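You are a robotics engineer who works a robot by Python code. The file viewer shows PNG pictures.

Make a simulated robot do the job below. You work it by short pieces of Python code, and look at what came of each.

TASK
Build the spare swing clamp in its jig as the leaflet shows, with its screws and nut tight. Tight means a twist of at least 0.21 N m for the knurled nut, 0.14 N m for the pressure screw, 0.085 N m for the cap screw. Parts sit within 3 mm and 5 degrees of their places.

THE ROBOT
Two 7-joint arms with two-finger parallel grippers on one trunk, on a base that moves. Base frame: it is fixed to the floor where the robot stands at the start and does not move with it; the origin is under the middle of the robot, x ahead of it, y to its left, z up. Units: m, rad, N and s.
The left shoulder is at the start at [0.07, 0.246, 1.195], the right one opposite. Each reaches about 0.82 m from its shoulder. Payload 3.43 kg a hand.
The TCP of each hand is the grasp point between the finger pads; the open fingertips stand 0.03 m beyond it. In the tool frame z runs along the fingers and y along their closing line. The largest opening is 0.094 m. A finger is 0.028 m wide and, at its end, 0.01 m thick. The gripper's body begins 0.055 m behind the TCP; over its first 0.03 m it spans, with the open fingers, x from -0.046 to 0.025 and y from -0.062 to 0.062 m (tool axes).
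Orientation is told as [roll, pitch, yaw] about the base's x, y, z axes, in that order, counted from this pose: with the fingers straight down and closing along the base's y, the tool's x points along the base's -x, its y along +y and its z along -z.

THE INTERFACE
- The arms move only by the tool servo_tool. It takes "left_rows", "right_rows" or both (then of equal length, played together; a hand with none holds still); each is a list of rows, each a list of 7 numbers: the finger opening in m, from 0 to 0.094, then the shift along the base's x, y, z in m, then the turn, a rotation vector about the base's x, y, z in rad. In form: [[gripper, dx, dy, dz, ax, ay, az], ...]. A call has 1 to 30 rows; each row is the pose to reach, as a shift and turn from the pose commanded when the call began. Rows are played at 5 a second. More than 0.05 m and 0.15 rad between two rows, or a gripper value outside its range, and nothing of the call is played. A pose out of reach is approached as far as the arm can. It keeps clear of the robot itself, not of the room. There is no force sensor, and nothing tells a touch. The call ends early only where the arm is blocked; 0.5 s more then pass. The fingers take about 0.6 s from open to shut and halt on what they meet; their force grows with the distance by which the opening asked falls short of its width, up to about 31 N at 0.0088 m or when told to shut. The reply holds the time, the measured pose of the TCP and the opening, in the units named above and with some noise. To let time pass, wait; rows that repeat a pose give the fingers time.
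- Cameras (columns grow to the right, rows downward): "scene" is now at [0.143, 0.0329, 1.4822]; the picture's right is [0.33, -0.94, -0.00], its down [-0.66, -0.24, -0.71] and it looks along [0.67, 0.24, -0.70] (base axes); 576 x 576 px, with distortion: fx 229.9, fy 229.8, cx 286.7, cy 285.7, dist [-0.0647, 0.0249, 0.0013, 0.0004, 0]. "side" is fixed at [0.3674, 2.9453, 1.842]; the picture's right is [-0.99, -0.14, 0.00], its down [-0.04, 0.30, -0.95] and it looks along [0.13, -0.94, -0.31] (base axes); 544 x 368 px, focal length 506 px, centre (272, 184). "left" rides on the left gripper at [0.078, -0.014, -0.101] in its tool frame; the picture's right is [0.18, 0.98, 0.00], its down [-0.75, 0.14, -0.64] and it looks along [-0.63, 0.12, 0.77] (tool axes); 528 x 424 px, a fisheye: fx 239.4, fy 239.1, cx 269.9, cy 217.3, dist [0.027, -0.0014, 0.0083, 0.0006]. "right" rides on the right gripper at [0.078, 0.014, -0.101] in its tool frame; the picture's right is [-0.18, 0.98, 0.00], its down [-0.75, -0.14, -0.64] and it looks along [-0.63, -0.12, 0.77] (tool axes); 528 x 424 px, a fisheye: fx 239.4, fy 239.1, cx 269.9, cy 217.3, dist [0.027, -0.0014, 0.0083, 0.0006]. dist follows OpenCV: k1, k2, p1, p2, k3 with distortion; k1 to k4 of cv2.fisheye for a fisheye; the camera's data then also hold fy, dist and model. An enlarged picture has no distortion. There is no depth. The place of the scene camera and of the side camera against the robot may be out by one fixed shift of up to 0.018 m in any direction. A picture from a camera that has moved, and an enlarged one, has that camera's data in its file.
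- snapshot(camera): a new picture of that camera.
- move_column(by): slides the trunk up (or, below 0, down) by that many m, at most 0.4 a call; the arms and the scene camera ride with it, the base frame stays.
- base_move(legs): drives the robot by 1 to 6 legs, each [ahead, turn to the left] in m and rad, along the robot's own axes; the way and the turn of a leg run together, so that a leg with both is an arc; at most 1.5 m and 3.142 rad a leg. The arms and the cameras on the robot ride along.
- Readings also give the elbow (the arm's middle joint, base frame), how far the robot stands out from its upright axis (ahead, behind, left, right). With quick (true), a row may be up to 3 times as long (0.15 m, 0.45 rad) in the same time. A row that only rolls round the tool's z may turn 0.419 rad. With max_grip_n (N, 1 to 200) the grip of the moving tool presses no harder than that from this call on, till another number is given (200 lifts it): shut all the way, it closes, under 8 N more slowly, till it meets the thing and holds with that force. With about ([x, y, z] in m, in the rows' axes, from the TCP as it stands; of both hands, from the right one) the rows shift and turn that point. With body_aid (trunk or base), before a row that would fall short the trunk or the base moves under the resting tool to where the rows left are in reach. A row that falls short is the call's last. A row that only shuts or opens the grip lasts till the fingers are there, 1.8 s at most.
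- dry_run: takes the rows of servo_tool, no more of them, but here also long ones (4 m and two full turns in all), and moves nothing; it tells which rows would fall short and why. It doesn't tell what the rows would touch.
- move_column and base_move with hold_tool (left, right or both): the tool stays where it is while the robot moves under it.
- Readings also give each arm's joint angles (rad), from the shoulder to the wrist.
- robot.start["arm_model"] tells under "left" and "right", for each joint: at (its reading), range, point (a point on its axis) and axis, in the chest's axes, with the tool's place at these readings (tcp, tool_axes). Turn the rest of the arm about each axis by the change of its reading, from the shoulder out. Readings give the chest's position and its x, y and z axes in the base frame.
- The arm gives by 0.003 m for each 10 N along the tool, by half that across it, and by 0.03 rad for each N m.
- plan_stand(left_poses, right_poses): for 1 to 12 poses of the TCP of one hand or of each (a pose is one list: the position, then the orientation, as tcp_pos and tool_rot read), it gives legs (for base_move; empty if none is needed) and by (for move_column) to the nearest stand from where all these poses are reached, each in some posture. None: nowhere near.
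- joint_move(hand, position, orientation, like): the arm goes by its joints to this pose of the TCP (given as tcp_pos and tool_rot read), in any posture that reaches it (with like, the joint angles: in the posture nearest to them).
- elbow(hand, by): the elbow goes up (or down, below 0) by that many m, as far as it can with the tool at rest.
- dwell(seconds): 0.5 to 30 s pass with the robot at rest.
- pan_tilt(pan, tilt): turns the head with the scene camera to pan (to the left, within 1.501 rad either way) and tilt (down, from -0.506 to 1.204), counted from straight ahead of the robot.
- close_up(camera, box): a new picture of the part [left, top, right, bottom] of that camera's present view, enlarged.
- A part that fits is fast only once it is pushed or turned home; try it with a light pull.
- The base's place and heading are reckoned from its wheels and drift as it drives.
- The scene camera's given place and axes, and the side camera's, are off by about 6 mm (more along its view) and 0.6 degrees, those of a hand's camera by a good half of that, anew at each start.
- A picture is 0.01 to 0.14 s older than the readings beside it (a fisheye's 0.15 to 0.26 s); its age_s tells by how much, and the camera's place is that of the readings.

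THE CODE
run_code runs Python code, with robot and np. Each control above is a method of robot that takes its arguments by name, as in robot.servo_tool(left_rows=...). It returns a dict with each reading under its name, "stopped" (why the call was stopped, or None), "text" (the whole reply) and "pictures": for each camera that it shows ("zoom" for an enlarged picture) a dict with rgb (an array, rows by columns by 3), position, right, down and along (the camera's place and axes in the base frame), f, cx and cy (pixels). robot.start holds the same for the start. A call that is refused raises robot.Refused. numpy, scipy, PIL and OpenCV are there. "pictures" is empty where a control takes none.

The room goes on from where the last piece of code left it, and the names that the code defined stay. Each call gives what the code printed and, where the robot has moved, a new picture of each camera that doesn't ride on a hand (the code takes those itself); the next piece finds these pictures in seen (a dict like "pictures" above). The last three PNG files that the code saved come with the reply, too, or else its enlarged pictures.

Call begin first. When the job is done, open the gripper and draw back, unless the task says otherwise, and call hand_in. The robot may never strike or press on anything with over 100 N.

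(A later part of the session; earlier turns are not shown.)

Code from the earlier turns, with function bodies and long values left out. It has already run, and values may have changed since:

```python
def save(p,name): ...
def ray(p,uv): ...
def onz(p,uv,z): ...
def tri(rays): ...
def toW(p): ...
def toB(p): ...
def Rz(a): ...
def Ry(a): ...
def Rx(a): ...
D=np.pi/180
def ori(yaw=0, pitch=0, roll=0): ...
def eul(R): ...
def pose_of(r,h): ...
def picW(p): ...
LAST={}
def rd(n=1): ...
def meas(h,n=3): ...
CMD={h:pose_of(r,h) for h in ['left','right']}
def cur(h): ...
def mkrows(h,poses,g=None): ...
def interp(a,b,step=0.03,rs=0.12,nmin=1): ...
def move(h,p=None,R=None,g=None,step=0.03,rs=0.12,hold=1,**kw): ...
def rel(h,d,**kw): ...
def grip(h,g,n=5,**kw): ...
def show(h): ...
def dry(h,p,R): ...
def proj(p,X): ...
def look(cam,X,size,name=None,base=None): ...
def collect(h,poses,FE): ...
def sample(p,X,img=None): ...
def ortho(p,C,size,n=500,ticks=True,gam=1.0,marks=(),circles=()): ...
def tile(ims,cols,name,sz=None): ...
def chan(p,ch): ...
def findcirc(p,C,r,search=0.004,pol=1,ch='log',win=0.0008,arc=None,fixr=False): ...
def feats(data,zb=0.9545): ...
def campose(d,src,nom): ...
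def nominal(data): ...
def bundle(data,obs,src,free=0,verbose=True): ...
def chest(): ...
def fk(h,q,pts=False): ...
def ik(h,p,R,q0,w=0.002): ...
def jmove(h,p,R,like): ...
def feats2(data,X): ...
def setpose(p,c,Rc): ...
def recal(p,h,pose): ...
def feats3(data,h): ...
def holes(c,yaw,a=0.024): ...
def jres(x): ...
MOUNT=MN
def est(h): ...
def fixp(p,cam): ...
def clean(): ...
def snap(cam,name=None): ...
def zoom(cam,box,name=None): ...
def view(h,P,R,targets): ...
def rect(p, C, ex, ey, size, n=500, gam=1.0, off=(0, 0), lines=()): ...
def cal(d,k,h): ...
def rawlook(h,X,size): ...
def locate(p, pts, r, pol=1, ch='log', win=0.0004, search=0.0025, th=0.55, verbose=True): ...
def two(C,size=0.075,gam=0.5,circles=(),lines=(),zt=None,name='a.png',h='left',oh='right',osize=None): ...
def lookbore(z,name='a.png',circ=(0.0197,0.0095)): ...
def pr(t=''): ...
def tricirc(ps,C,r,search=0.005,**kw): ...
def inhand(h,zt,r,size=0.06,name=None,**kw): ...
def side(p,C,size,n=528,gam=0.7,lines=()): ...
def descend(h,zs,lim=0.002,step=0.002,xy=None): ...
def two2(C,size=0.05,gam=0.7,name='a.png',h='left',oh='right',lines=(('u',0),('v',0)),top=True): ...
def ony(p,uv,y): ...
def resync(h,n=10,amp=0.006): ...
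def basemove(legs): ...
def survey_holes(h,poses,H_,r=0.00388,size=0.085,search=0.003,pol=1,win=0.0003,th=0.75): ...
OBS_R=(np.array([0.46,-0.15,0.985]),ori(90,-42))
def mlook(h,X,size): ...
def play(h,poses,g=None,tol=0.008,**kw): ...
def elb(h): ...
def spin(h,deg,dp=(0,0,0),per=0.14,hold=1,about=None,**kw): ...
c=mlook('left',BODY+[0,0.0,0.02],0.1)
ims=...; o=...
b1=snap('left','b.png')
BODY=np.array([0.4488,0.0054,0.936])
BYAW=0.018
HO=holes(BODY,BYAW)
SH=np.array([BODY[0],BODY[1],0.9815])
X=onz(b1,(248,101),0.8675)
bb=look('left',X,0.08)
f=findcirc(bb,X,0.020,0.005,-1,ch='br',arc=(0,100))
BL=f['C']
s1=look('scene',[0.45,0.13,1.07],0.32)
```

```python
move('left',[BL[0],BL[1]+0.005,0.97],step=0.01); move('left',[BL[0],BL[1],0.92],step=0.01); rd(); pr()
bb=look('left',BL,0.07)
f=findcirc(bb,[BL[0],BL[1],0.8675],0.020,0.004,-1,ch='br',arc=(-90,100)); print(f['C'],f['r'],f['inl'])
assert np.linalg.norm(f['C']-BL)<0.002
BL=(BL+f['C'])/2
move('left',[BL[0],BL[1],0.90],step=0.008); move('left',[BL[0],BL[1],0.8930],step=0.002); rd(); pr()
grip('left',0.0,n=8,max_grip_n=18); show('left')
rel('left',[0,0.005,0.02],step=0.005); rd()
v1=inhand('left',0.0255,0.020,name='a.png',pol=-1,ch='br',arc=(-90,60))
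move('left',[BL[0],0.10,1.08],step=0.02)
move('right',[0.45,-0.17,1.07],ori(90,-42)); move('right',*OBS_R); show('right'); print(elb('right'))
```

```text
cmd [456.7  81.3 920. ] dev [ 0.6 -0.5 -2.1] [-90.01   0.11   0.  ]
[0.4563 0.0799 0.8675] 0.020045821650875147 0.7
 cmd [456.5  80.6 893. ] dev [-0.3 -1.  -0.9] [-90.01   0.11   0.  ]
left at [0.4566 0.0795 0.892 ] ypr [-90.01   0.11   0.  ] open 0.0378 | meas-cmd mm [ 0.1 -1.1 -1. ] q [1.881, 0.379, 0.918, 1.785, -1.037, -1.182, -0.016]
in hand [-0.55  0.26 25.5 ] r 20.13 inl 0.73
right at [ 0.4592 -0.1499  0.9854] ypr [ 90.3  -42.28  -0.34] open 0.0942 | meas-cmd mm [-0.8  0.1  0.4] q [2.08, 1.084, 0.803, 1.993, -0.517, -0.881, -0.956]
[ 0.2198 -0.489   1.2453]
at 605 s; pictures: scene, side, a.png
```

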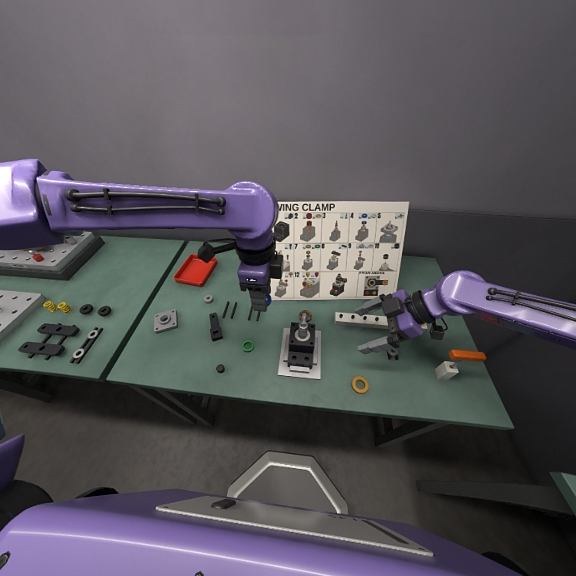

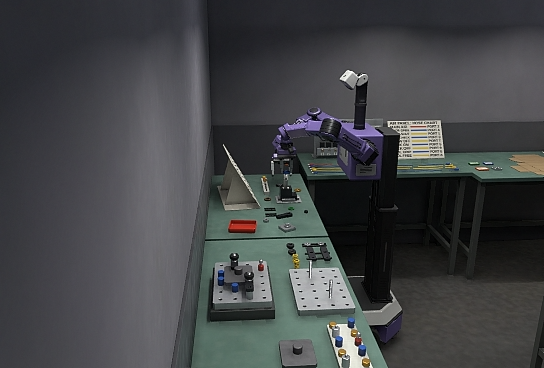

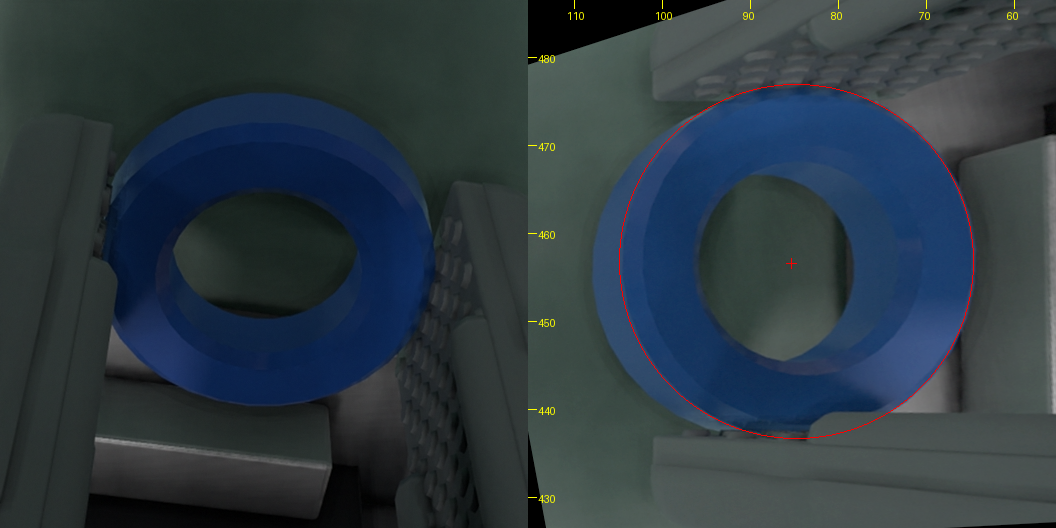

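```python
move('left',[0.45,0.06,1.08],ori(0),step=0.02)
move('left',[BODY[0],BODY[1],1.062],step=0.01); rd(); pr()
w=look('left',[BODY[0],BODY[1],1.025],0.06); im=ortho(w,[BODY[0],BODY[1],1.0238],0.05,528,gam=0.7,marks=[BODY])
f=findcirc(w,[BODY[0],BODY[1],1.0238],0.004,0.004,0,win=0.0004); print(f['C'],f['r'],f['inl'])
save(im,'b.png')
assert np.linalg.norm((f['C']-BODY)[:2])<0.0025
move('left',[BODY[0],BODY[1],1.0175],step=0.006); rd(); pr()
w,o=two2(SH)
```

```text
cmd [ 448.8    5.4 1062. ] dev [-0.  -0.5  0.3] [-0.06  0.17 -0.06]
[0.4488 0.0054 1.0238] 0.003909243820585893 0.7888888888888889
 cmd [ 448.8    5.4 1017.5] dev [ 0.9 -0.6 -0.7] [-0.06  0.17 -0.06]
at 614 s; pictures: scene, side, b.png, a.png
```

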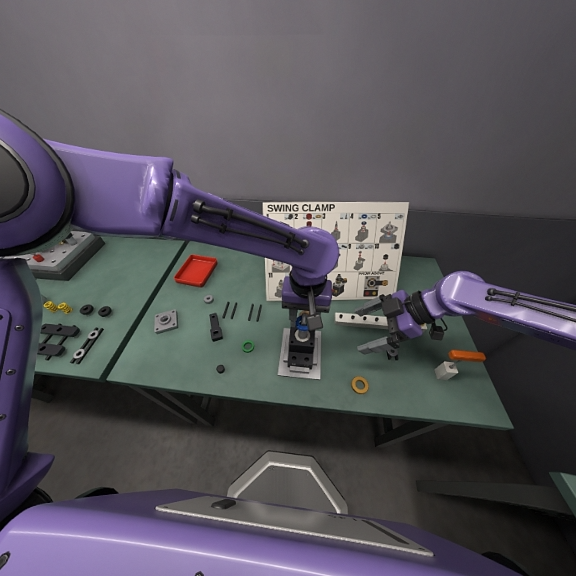

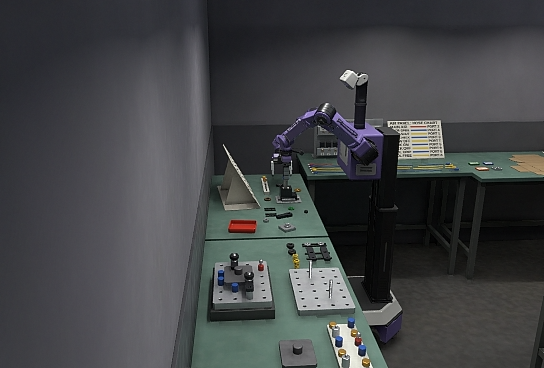

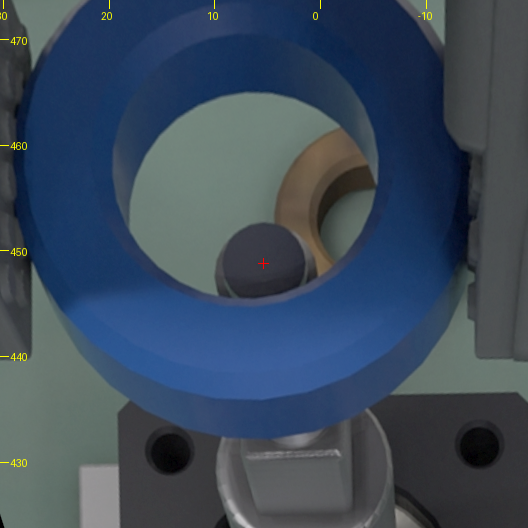

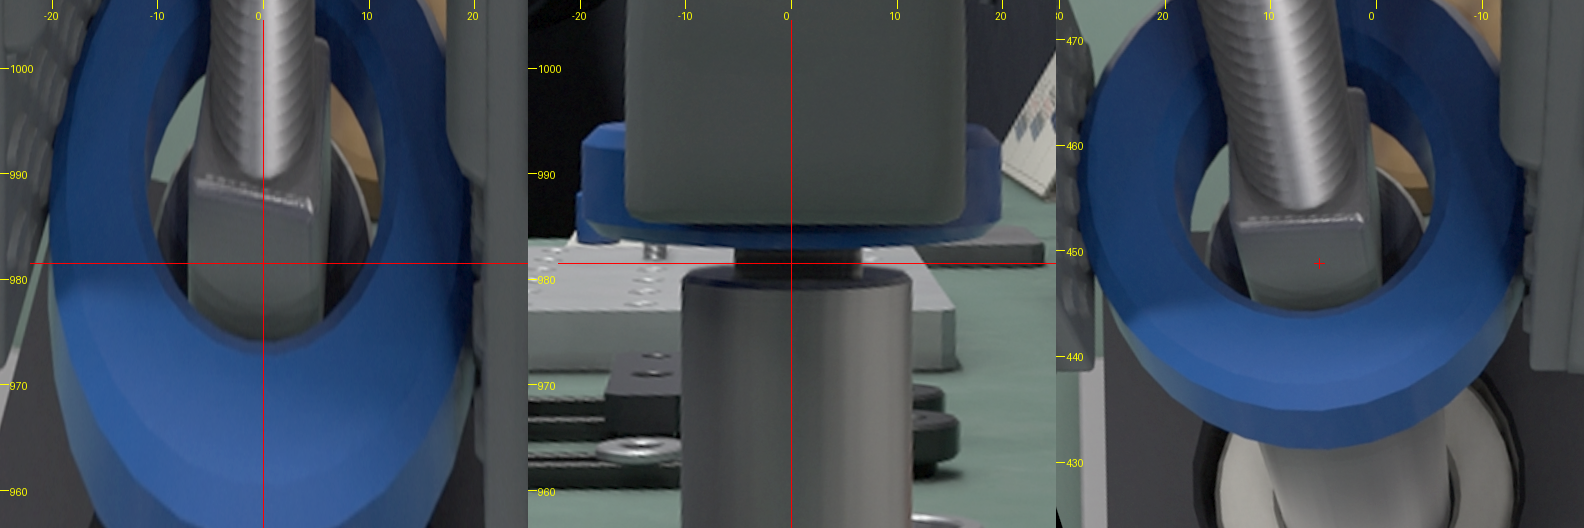

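```python
move('left',CMD['left'][0]+[0.0007,0,-0.001]); rd()
ok=descend('left',[1.013,1.010,1.005,0.997,0.988,0.980,0.9725],lim=0.003,step=0.003); print(ok)
o1=look('right',BODY+[0,0,0.01],0.07)
if ok:
    grip('left',0.052,n=5); rd()
    move('left',[CMD['left'][0][0],CMD['left'][0][1],1.075],step=0.015)
    move('left',[BODY[0]+0.03,BODY[1],1.07],ori(0,0),g=0.07); rd()
w=look('left',BODY,0.075); o=look('right',BODY,0.07)
tile([side(o1,BODY+[0,0,0.01],0.06,lines=[('v',0.936)]),w,side(o,BODY+[0,0,0.01],0.06,lines=[('v',0.936)])],3,'a.png')
```

```text
z 1013.0 dev [-0.6 -0.6 -1.4] [-0.06  0.17 -0.06]
z 1010.0 dev [ 0.5 -1.  -1.5] [-0.06  0.17 -0.06]
z 1005.0 dev [ 1.1 -0.2 -0.2] [ 0.06  0.17 -0.06]
z 997.0 dev [ 0.6  0.1 -1.3] [-0.06  0.17 -0.06]
z 988.0 dev [ 1.   1.  -0.1] [-0.06  0.17 -0.06]
z 980.0 dev [ 0.5 -0.1 -1.3] [-0.06  0.17 -0.06]
z 972.5 dev [-0.8 -0.7 -0.1] [-0.06  0.17 -0.06]
True
at 630 s; pictures: scene, side, a.png
```

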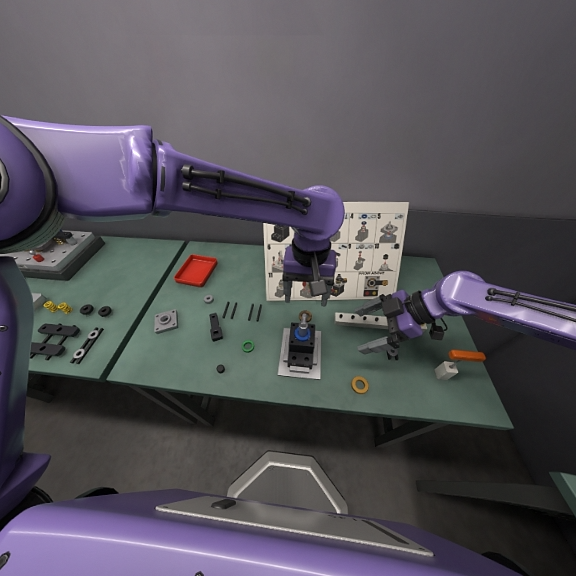

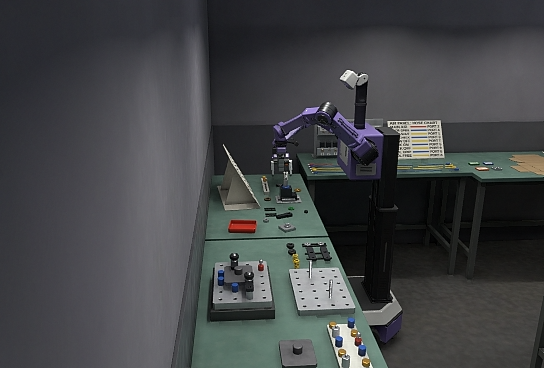

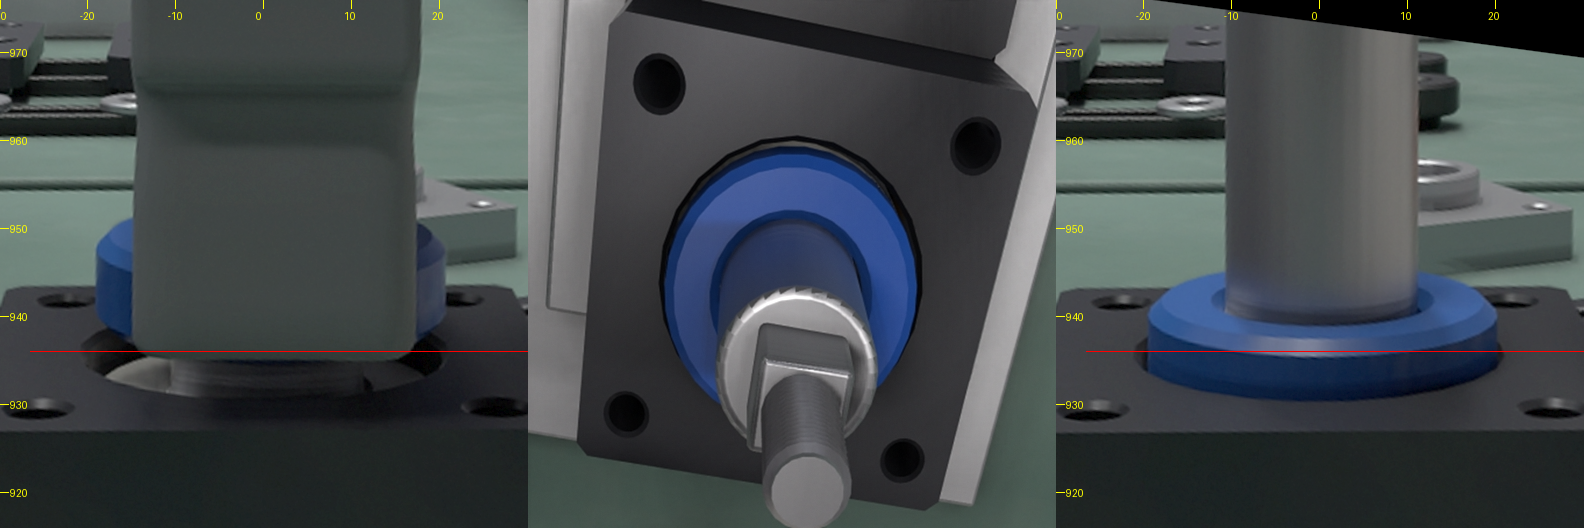

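```python
move('left',[0.48,0.3,1.08],ori(0),g=0.094)
CV=np.array([0.478,0.425,0.872])
c1=view('left',[0.53,0.43,1.0],ori(0),[(CV,0.11)])[0]
c2=view('left',[0.48,0.41,0.98],ori(-70),[(CV,0.11)])[0]
tile([ortho(c1,CV,0.11,528,gam=0.8),ortho(c2,CV,0.11,528,gam=0.8),c2],3,'a.png')
```

```text
at 638 s; pictures: scene, side, a.png
```

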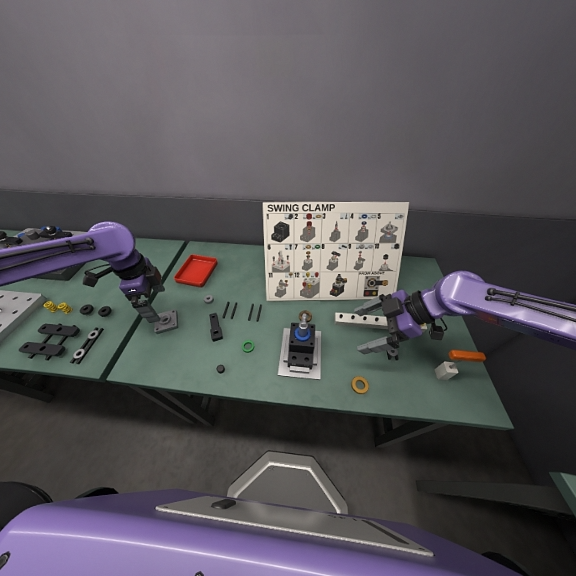

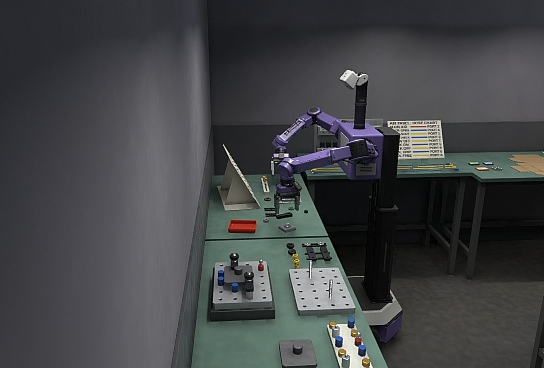

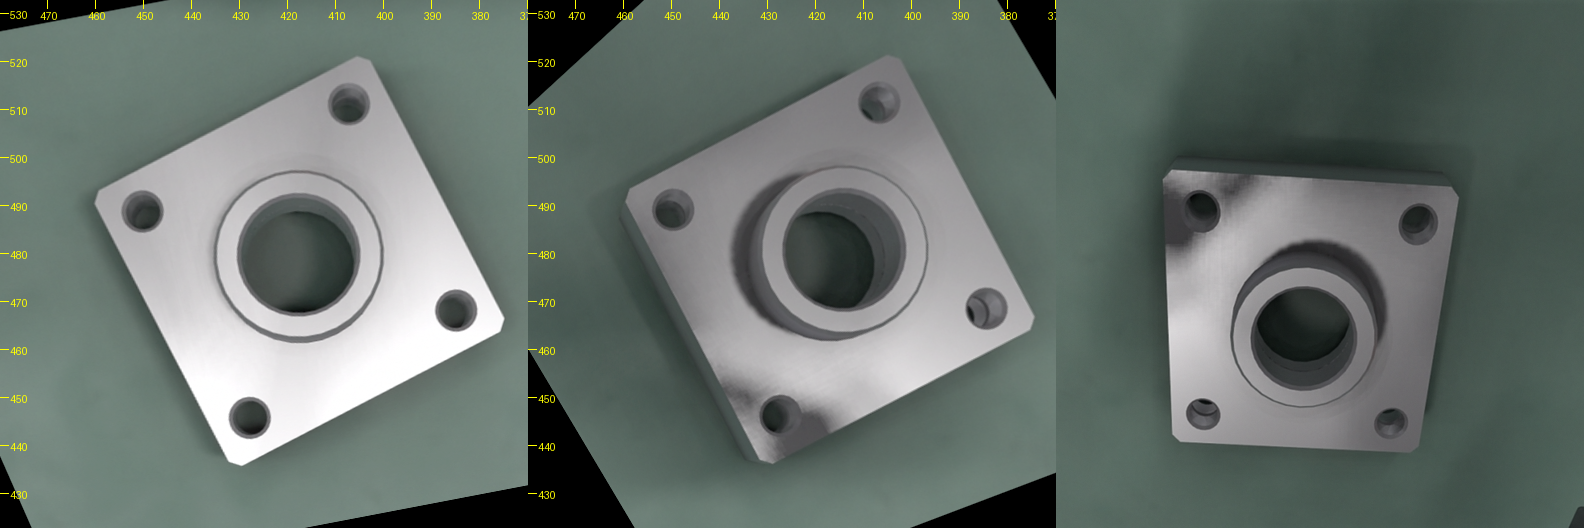

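```python
g0=[[0.511,0.4075],[0.4685,0.385],[0.446,0.428],[0.489,0.4505]]
HC=np.array([tricirc([c1,c2],g+[0.872],0.0044,0.002,pol=1,win=0.0003) for g in g0])
CV=HC.mean(0); zc=(HC-CV)[:,:2]@[1,1j]; cy=(np.angle((zc**4).sum())/4/D+45)%90; print(CV,cy,abs(zc))
move('left',[CV[0],CV[1],0.98],ori(cy),g=0.08)
move('left',[CV[0],CV[1],0.92],step=0.015); rd(); pr()
w=look('left',CV,0.11)
def fitholes(w,H_,r,z=None,th=0.6,search=0.003,win=0.0003,pol=1):
    A=[];B=[]
    for X in H_:
        f=findcirc(w,X,r,search,pol,win=win)
        if f: print('   ',((f['C']-X)*1e3).round(2)[:2],round(f['r']*1e3,2),round(f['inl'],2))
        if f and f['inl']>th and abs(f['r']-r)<0.00025: A.append(X);B.append(f['C'])
    A=np.array(A);B=np.array(B)
    if len(A)<2: return None
    a=(A-A.mean(0))[:,:2]@[1,1j]; b=(B-B.mean(0))[:,:2]@[1,1j]; s_=(np.conj(a)@b)/(np.conj(a)@a)
    c=(B.mean(0)[:2]@[1,1j])+s_*((np.mean(H_,0)-A.mean(0))[:2]@[1,1j])
    print(len(A),'centre %.2f %.2f'%(c.real*1e3,c.imag*1e3),'dyaw %.2f'%(np.angle(s_)/D),'scale %.4f'%abs(s_))
    return np.array([c.real,c.imag,A[0][2]]),np.angle(s_),abs(s_)
res=fitholes(w,holes(np.array([CV[0],CV[1],0.872]),cy*D),0.0044)
save(ortho(w,CV,0.11,528,gam=0.7,circles=[(x,0.0044) for x in HC]),'a.png')
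```

```text
tri [511.   407.34 873.65] [0.09 0.09] [(np.float64(4.31), 0.84), (np.float64(4.29), 0.88)]
tri [468.32 385.13 873.5 ] [0.15 0.15] [(np.float64(4.31), 1.0), (np.float64(4.31), 0.88)]
tri [446.09 427.86 873.92] [0.15 0.15] [(np.float64(4.31), 1.0), (np.float64(4.34), 0.72)]
tri [488.69 450.03 873.96] [0.11 0.11] [(np.float64(4.31), 0.99), (np.float64(4.33), 1.0)]
[0.4785 0.4176 0.8738] 27.51387175033896 [0.0341 0.034  0.034  0.034 ]
 cmd [478.5 417.6 920. ] dev [-0.3  0.2 -0.6] [27.44 -0.06  0.06]
    [1.12 2.22] 4.38 0.76
    [1.33 1.39] 4.42 0.72
    [0.34 2.01] 4.39 0.84
    [0.53 1.21] 4.41 1.0
4 centre 479.36 419.30 dyaw -0.23 scale 1.0167
at 643 s; pictures: scene, side, a.png
```

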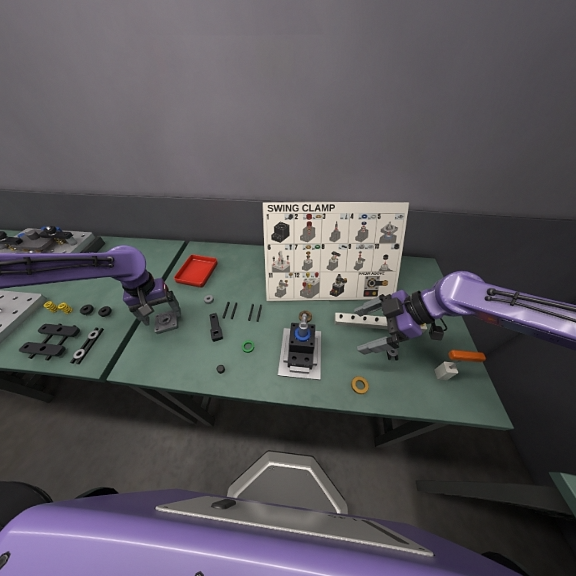

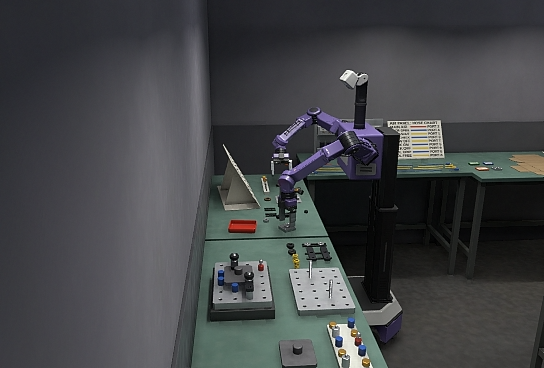

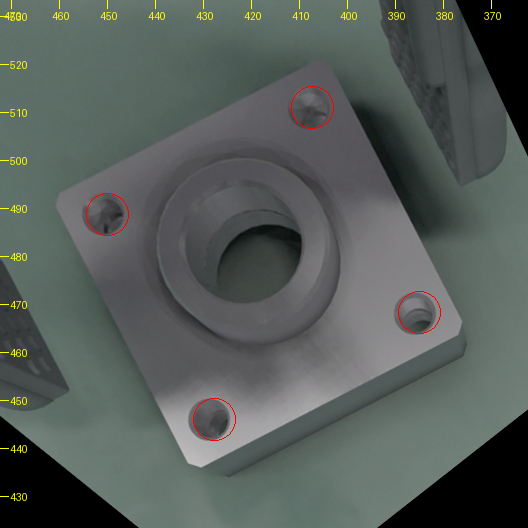

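```python
move('left',[0.4785,0.4182,0.905],ori(27.4),step=0.008); move('left',[0.4785,0.4182,0.8972],step=0.002); rd(); pr()
grip('left',0.0,n=8,max_grip_n=28); show('left')
rel('left',[0,0,0.02],step=0.005); rel('left',[0,-0.01,0.05],step=0.015)
move('left',[0.47,0.3,1.05],ori(1.03),step=0.02); rd()
def cover_in_hand():
    p,R=est('left'); C=p+R@[0,0,0.0232]; w=look('left',C,0.1); res=fitholes(w,holes(C,eul(R)[0]*D),0.00432)
    if res: print('in hand',(R.T@(res[0]-p)*1e3).round(2))
    return w,C
w,C=cover_in_hand(); save(ortho(w,C,0.1,528,gam=0.7,circles=[(x,0.00432) for x in holes(C,0.018)]),'a.png')
```

```text
cmd [478.5 418.2 897.2] dev [0.6 0.  0.2] [27.44 -0.06  0.06]
left at [0.4787 0.4182 0.8975] ypr [27.44 -0.06  0.06] open 0.0637 | meas-cmd mm [ 0.2 -0.   0.3] q [2.311, 0.895, 0.234, 1.705, -0.84, -1.012, 1.065]
    [-0.3  0. ] 4.28 0.71
    [-0.53 -0.04] 4.27 0.89
    [-0.32  0.11] 4.35 0.83
    [-0.49  0.09] 4.34 0.87
4 centre 469.52 299.79 dyaw -0.18 scale 1.0001
in hand [ 0.41  0.05 23.2 ]
at 653 s; pictures: scene, side, a.png
```

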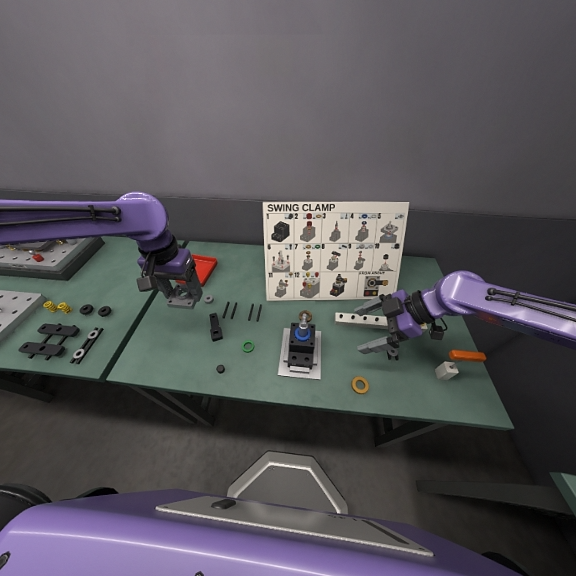

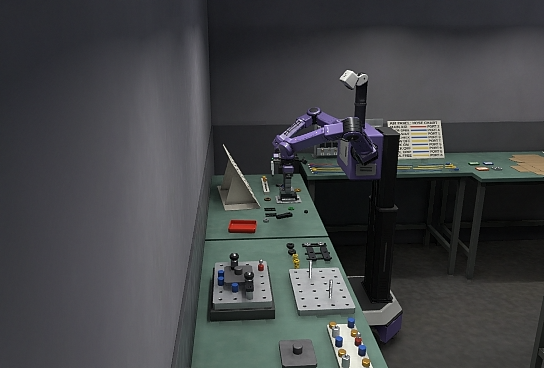

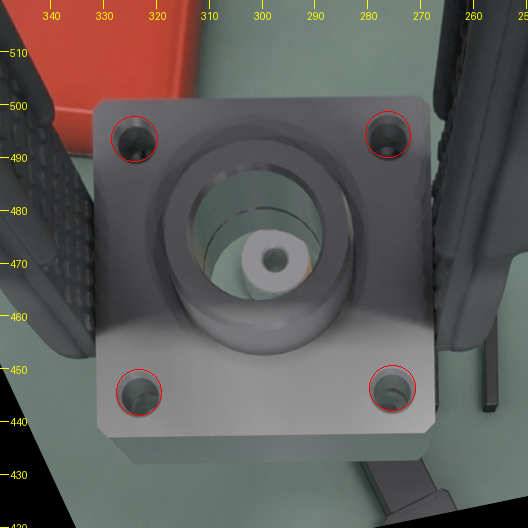

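```python
TC=BODY+[0.0005,0,0]
move('left',[0.45,0.12,1.085],ori(1.2),step=0.02)
move('left',[TC[0],TC[1],1.07],step=0.015); rd(); pr()
move('left',[TC[0],TC[1],1.021],step=0.006); rd(); pr()
w=look('left',BODY+[0,0,0.04],0.12); o=look('right',BODY+[0,0,0.03],0.1)
p,R=est('left')
tile([ortho(w,BODY,0.1,528,gam=0.6,circles=[(x,0.00388) for x in HO]),ortho(w,[BODY[0],BODY[1],p[2]-0.0232],0.1,528,gam=0.7,circles=[(x,0.00432) for x in HO]),rect(o,BODY+[0,0,0.03],[1,0,0],[0,0,1],0.09,528,gam=0.7,off=(0,0.966),lines=[('u',0)])],3,'a.png')
```

```text
cmd [ 449.3    5.4 1070. ] dev [ 0.  -0.8 -0.1] [1.03 0.   0.23]
 cmd [ 449.3    5.4 1021. ] dev [ 1.1  0.4 -1.3] [1.03 0.   0.23]
at 661 s; pictures: scene, side, a.png
```

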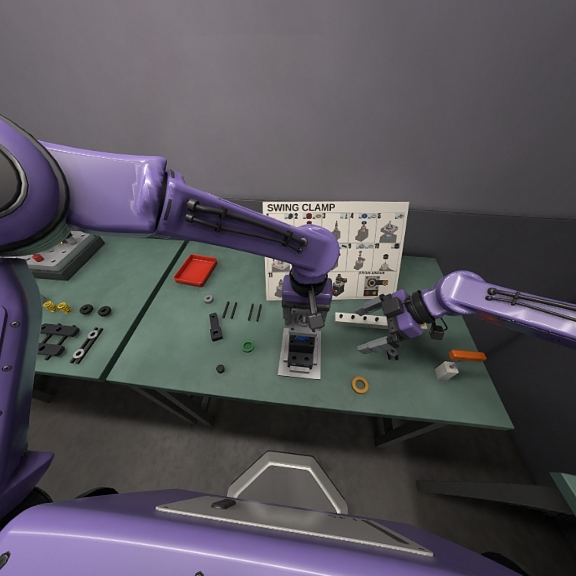

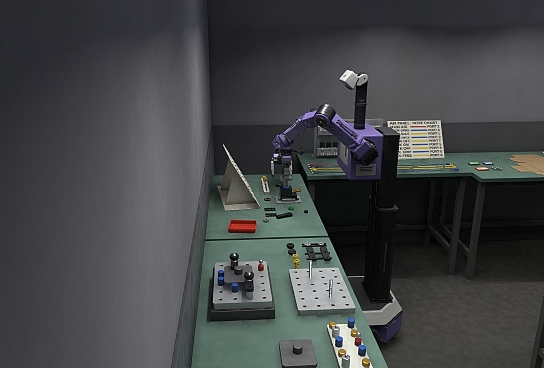

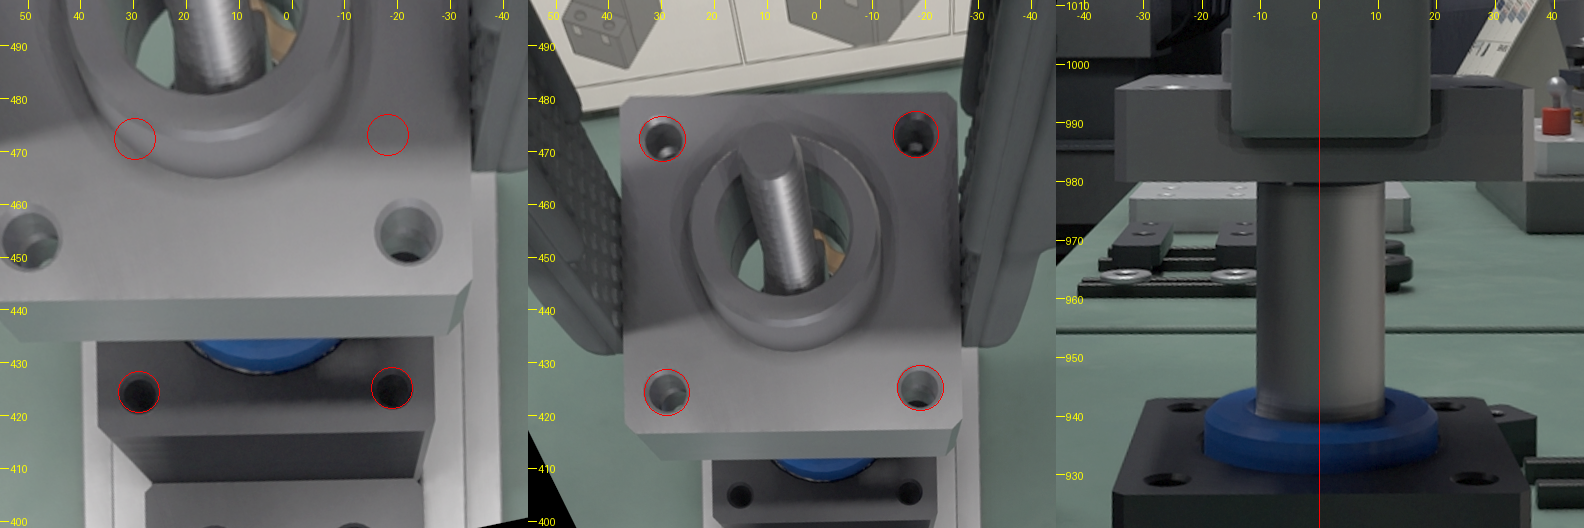

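```python
ok=descend('left',[1.015,1.011,1.006,0.998,0.99,0.982,0.978,0.975,0.9728],lim=0.002,step=0.003); print(ok)
w=look('left',BODY+[0,0,0.01],0.11); o=look('right',BODY+[0,0,0.005],0.1)
p,R=est('left')
tile([ortho(w,[BODY[0],BODY[1],0.950],0.1,700,gam=0.6,circles=[(x,0.00432) for x in HO]),rect(o,BODY+[0,-0.032,0.005],[1,0,0],[0,0,1],0.075,700,gam=0.6,off=(0,0.941),lines=[('u',0)])],2,'a.png')
```

```text
z 1015.0 dev [ 0.2 -1.  -0.4] [1.03 0.   0.23]
z 1011.0 dev [ 0.1  1.  -0.9] [1.03 0.   0.23]
z 1006.0 dev [ 0.5 -1.   0.2] [1.03 0.   0.23]
z 998.0 dev [-0.3 -0.3 -0.8] [1.03 0.   0.23]
z 990.0 dev [ 0.7 -0.7 -0.9] [1.03 0.   0.23]
z 982.0 dev [-0.6  0.7 -1. ] [1.03 0.   0.23]
z 978.0 dev [-0.  -0.6  0.1] [1.03 0.   0.23]
z 975.0 dev [ 1.3 -1.1 -0.4] [1.03 0.   0.23]
z 972.8 dev [ 1.6 -0.7  0.5] [ 1.15 -0.    0.11]
True
at 673 s; pictures: scene, side, a.png
```

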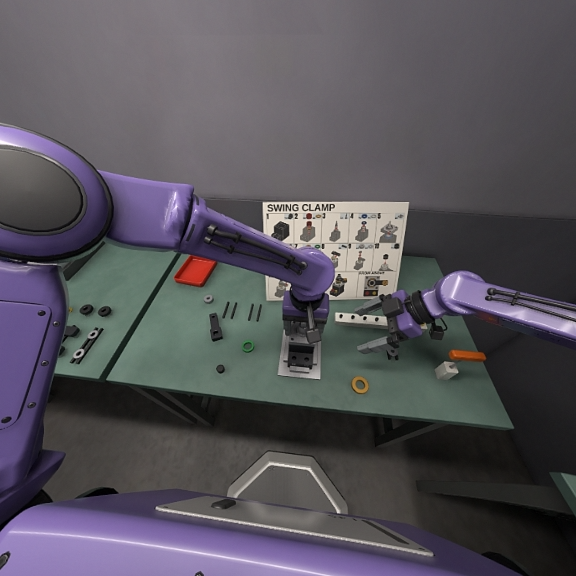

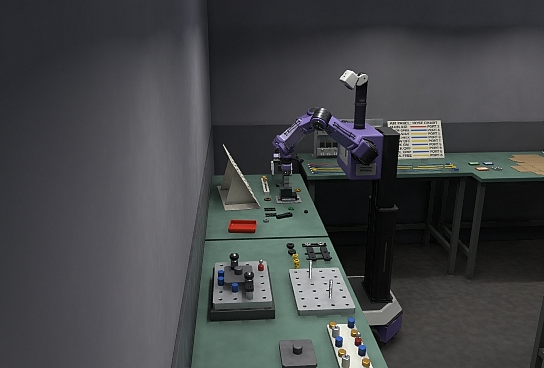

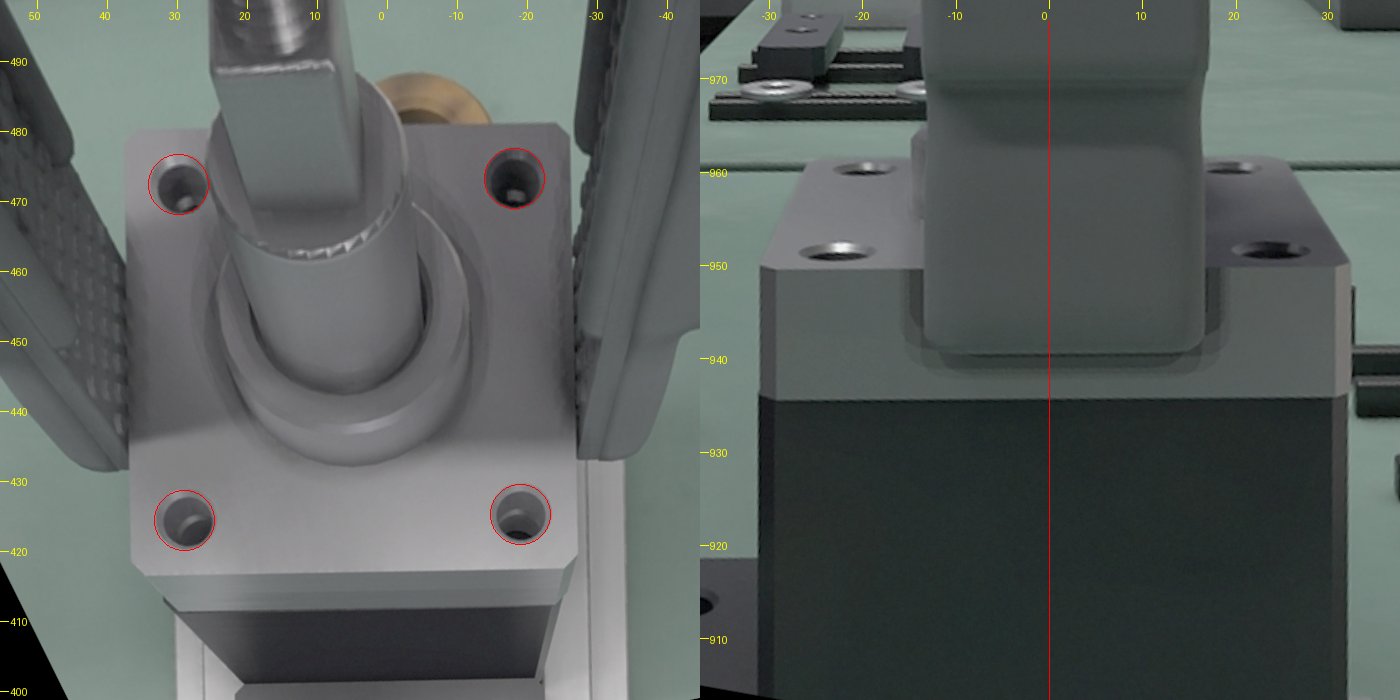

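```python
grip('left',0.08,n=5); rd()
move('left',[CMD['left'][0][0],CMD['left'][0][1],1.075],step=0.015)
HT=[h+[0,0,0.014] for h in HO]
def overhead(h,X,z,yaw):
    R=ori(yaw); P=np.array([X[0],X[1],0])-R@MOUNT[h][0]; P[2]=z; return P,R
ims=[]
for X in [HT[2],HT[3]]:
    P,R=overhead('left',X,1.07,0); w=view('left',P,R,[(X,0.03)])[0]; ims.append(ortho(w,X,0.014,400,gam=0.5,marks=[X]))
for X in [HT[1],HT[0]]:
    P,R=overhead('left',X,1.07,-90); w=view('left',P,R,[(X,0.03)])[0]; ims.append(ortho(w,X,0.014,400,gam=0.5,marks=[X]))
tile(ims,4,'a.png')
```

```text
at 685 s; pictures: scene, side, a.png
```

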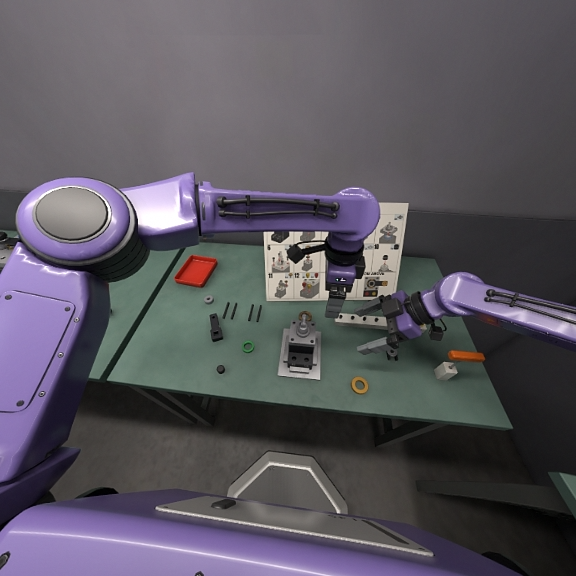

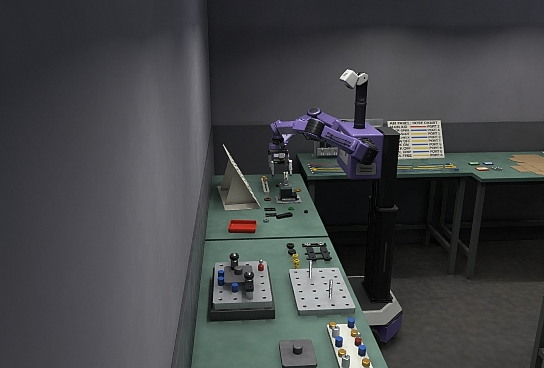

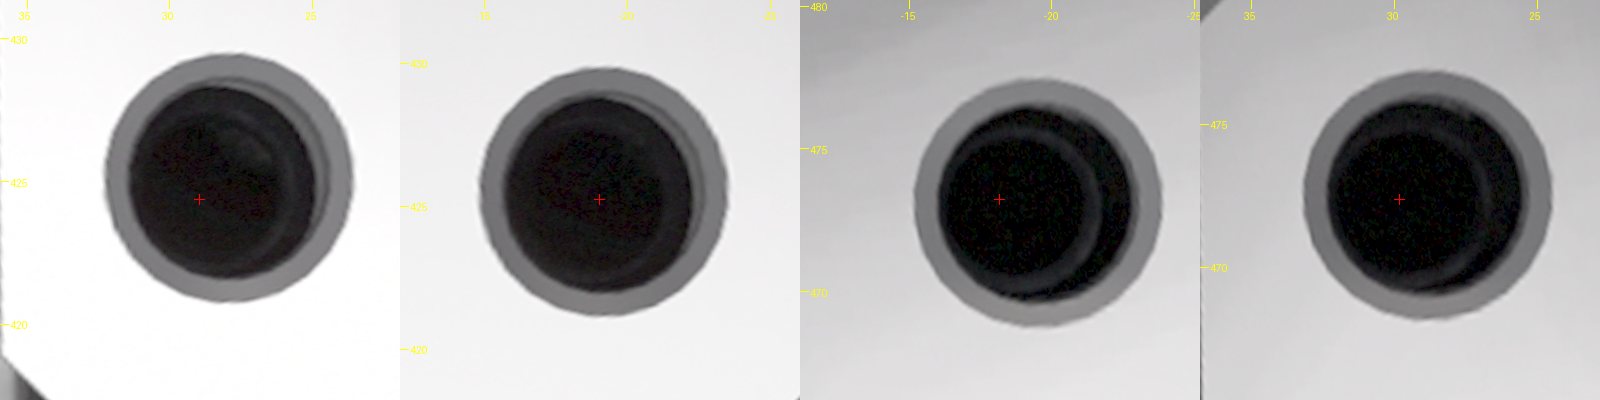

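```python
move('left',[0.45,0.04,1.09],ori(-45),g=0.085); move('left',[0.40,0.02,1.09],ori(1.03))
RS=ori(1.03,-45); tip=BODY+[-0.004,0,-0.002]; PSq=tip-0.03*RS[:,2]
print(dry('left',PSq-0.06*RS[:,2],RS),dry('left',PSq,RS))
move('left',PSq-0.07*RS[:,2]+[0,0,0.03],RS,rs=0.08); show('left'); print(elb('left'))
move('left',PSq-0.035*RS[:,2],step=0.01); rd(); pr()
w=look('left',BODY+[-0.03,0,0],0.12); o=look('right',BODY+[-0.02,0,0.02],0.18); tile([w,o],2,'a.png')
```

```text
every row is in reach every row is in reach
left at [0.3755 0.0031 1.0352] ypr [  1.03 -44.69  -0.  ] open 0.085 | meas-cmd mm [ 1.4 -1.   0.5] q [2.85, -0.202, 0.958, 2.33, -1.442, -0.848, 2.637]
[0.163  0.1699 1.4487]
 cmd [398.8   4.6 980. ] dev [-0.2  0.1 -1.2] [  1.03 -45.09  -0.  ]
at 694 s; pictures: scene, side, a.png
```

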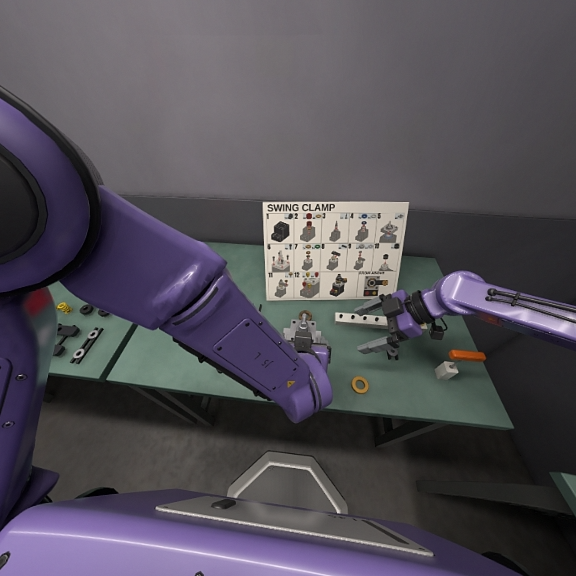

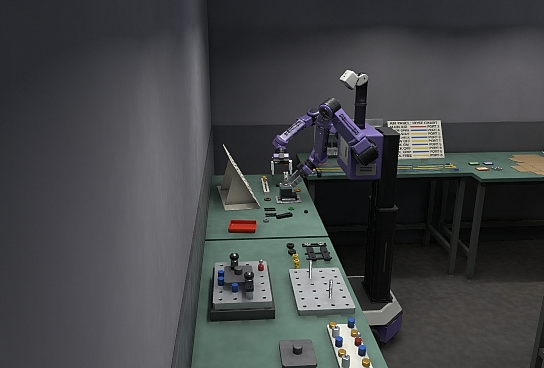

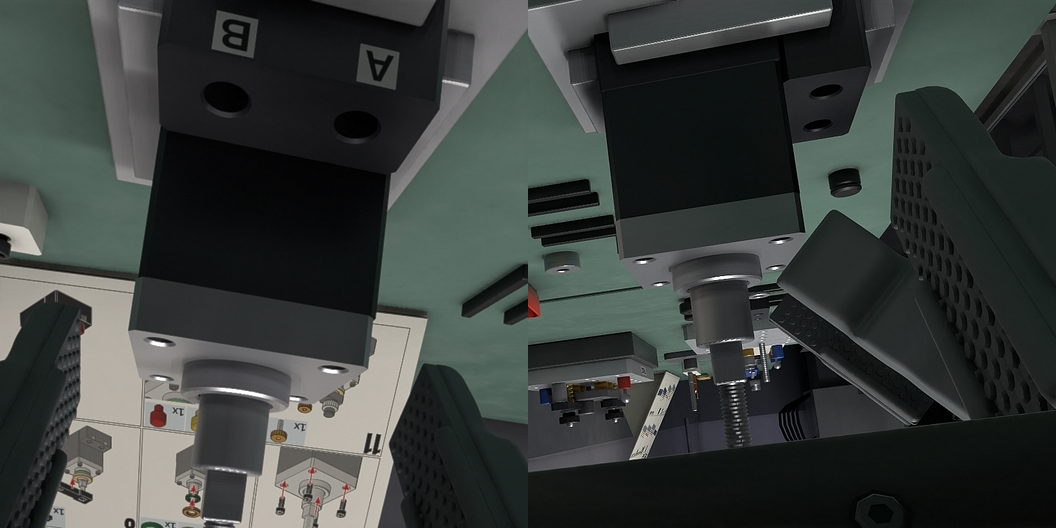

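```python
move('left',PSq,step=0.006); rd(); pr()
w0=look('left',BODY+[-0.032,0,0],0.08)
grip('left',0.0,n=8,max_grip_n=20); show('left')
grip('left',0.085,n=6); rd()
w1=look('left',BODY+[-0.032,0,0],0.08)
move('left',PSq-0.07*RS[:,2]+[0,0,0.01],step=0.012)
move('left',[0.40,0.03,1.09],ori(0),rs=0.08); show('left')
o=look('right',BODY+[0,-0.032,0],0.08)
tile([rect(x,BODY+[-0.032,0,0],[0,-1,0],[0,0,1],0.072,528,gam=0.55) for x in [w0,w1]]+[rect(o,BODY+[0,-0.032,0],[1,0,0],[0,0,1],0.072,528,gam=0.55)],3,'a.png')
ims=[]
for X in [HT[2],HT[3]]:
    P,R=overhead('left',X,1.08,0); w=view('left',P,R,[(X,0.03)])[0]; ims.append(ortho(w,X,0.014,400,gam=0.5,marks=[X]))
tile(ims,2,'b.png')
```

```text
cmd [423.6   5.  955.2] dev [1.6 1.6 0.4] [  1.03 -45.09  -0.  ]
left at [0.4238 0.0057 0.9547] ypr [  0.86 -45.09   0.  ] open 0.064 | meas-cmd mm [ 0.2  0.7 -0.5] q [2.318, -0.141, 0.817, 2.166, -1.765, -1.171, 2.794]
left at [0.4    0.0303 1.0906] ypr [ 0.    0.   -0.06] open 0.0849 | meas-cmd mm [0.  0.3 0.6] q [2.307, 0.367, 1.124, 1.913, -0.513, -1.491, 1.702]
at 709 s; pictures: scene, side, a.png, b.png
```

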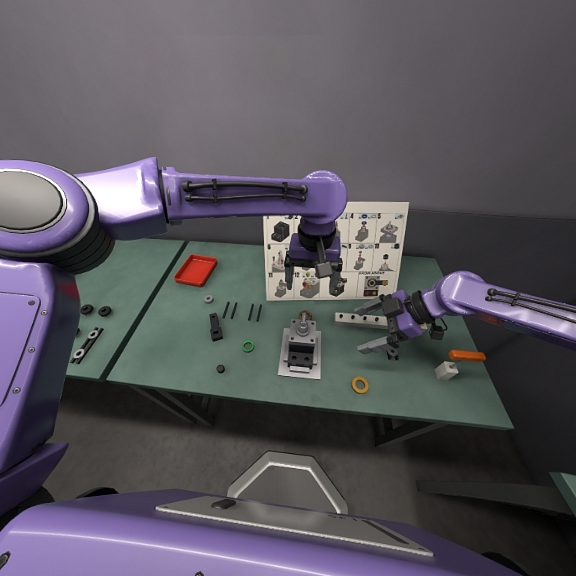

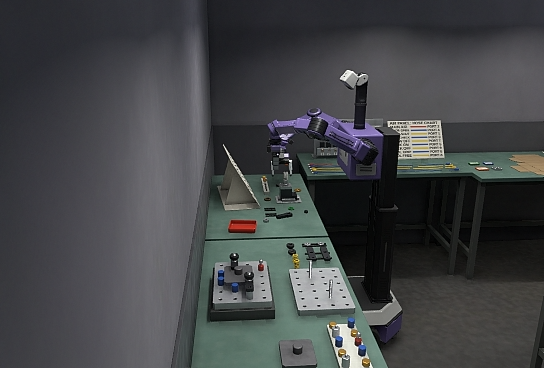

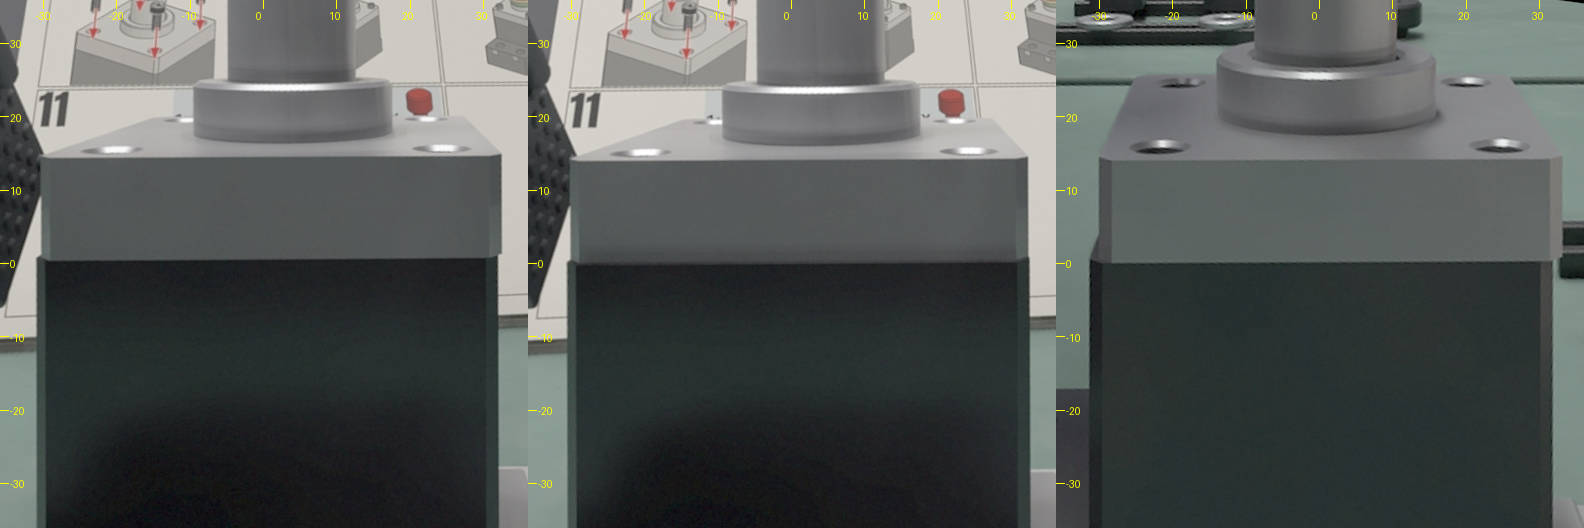

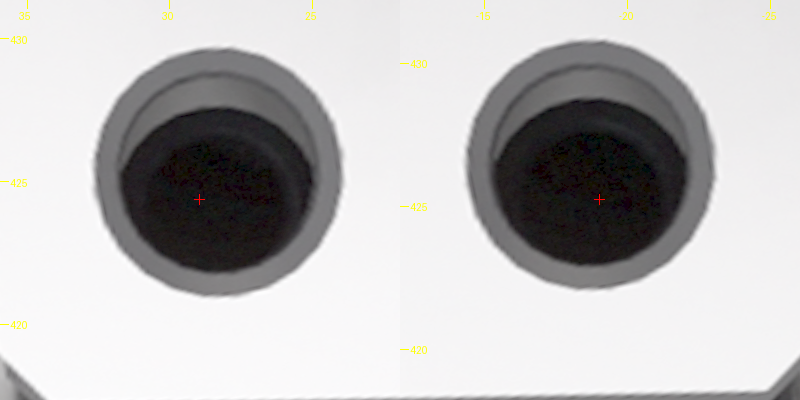

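```python
move('left',[0.45,0.2,1.09],ori(0))
RS2=ori(91.03,-45); tip=BODY+[0,0.004,-0.002]; PS2=tip-0.03*RS2[:,2]
print(dry('right',PS2,RS2))
move('right',PS2-0.05*RS2[:,2],RS2,g=0.085,step=0.02); move('right',PS2,step=0.006); rd(2); show('right')
o0=look('right',BODY+[0,-0.032,0],0.08)
grip('right',0.0,n=12,max_grip_n=7); show('right')
o1=look('right',BODY+[0,-0.032,0],0.08)
play('right',[(CMD['right'][0],CMD['right'][1],g) for g in [0.07,0.075,0.08,0.085,0.085,0.085]]); rd()
o2=look('right',BODY+[0,-0.032,0],0.08)
move('right',PS2-0.06*RS2[:,2],step=0.012); move('right',*OBS_R)
tile([rect(x,BODY+[0,-0.032,0],[1,0,0],[0,0,1],0.072,528,gam=0.55) for x in [o0,o1,o2]],3,'a.png')
def holeviews(idx=(2,3),name='b.png'):
    ims=[]
    for i in idx:
        X=HT[i]; P,R=overhead('left',X,1.08,0); w=view('left',P,R,[(X,0.03)])[0]; ims.append(ortho(w,X,0.014,400,gam=0.45,marks=[X]))
    tile(ims,len(ims),name)
holeviews()
```

```text
every row is in reach
right at [ 0.4503 -0.0128  0.9543] ypr [ 91.04 -45.09   0.23] open 0.085 | meas-cmd mm [ 1.2 -0.9 -0.9] q [1.902, 0.691, 0.906, 1.946, -0.585, -0.513, -0.894]
right at [ 0.4505 -0.0128  0.9546] ypr [ 91.27 -45.09  -0.17] open 0.0685 | meas-cmd mm [ 1.3 -1.  -0.6] q [1.904, 0.691, 0.904, 1.95, -0.59, -0.506, -0.895]
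at 729 s; pictures: scene, side, a.png, b.png
```

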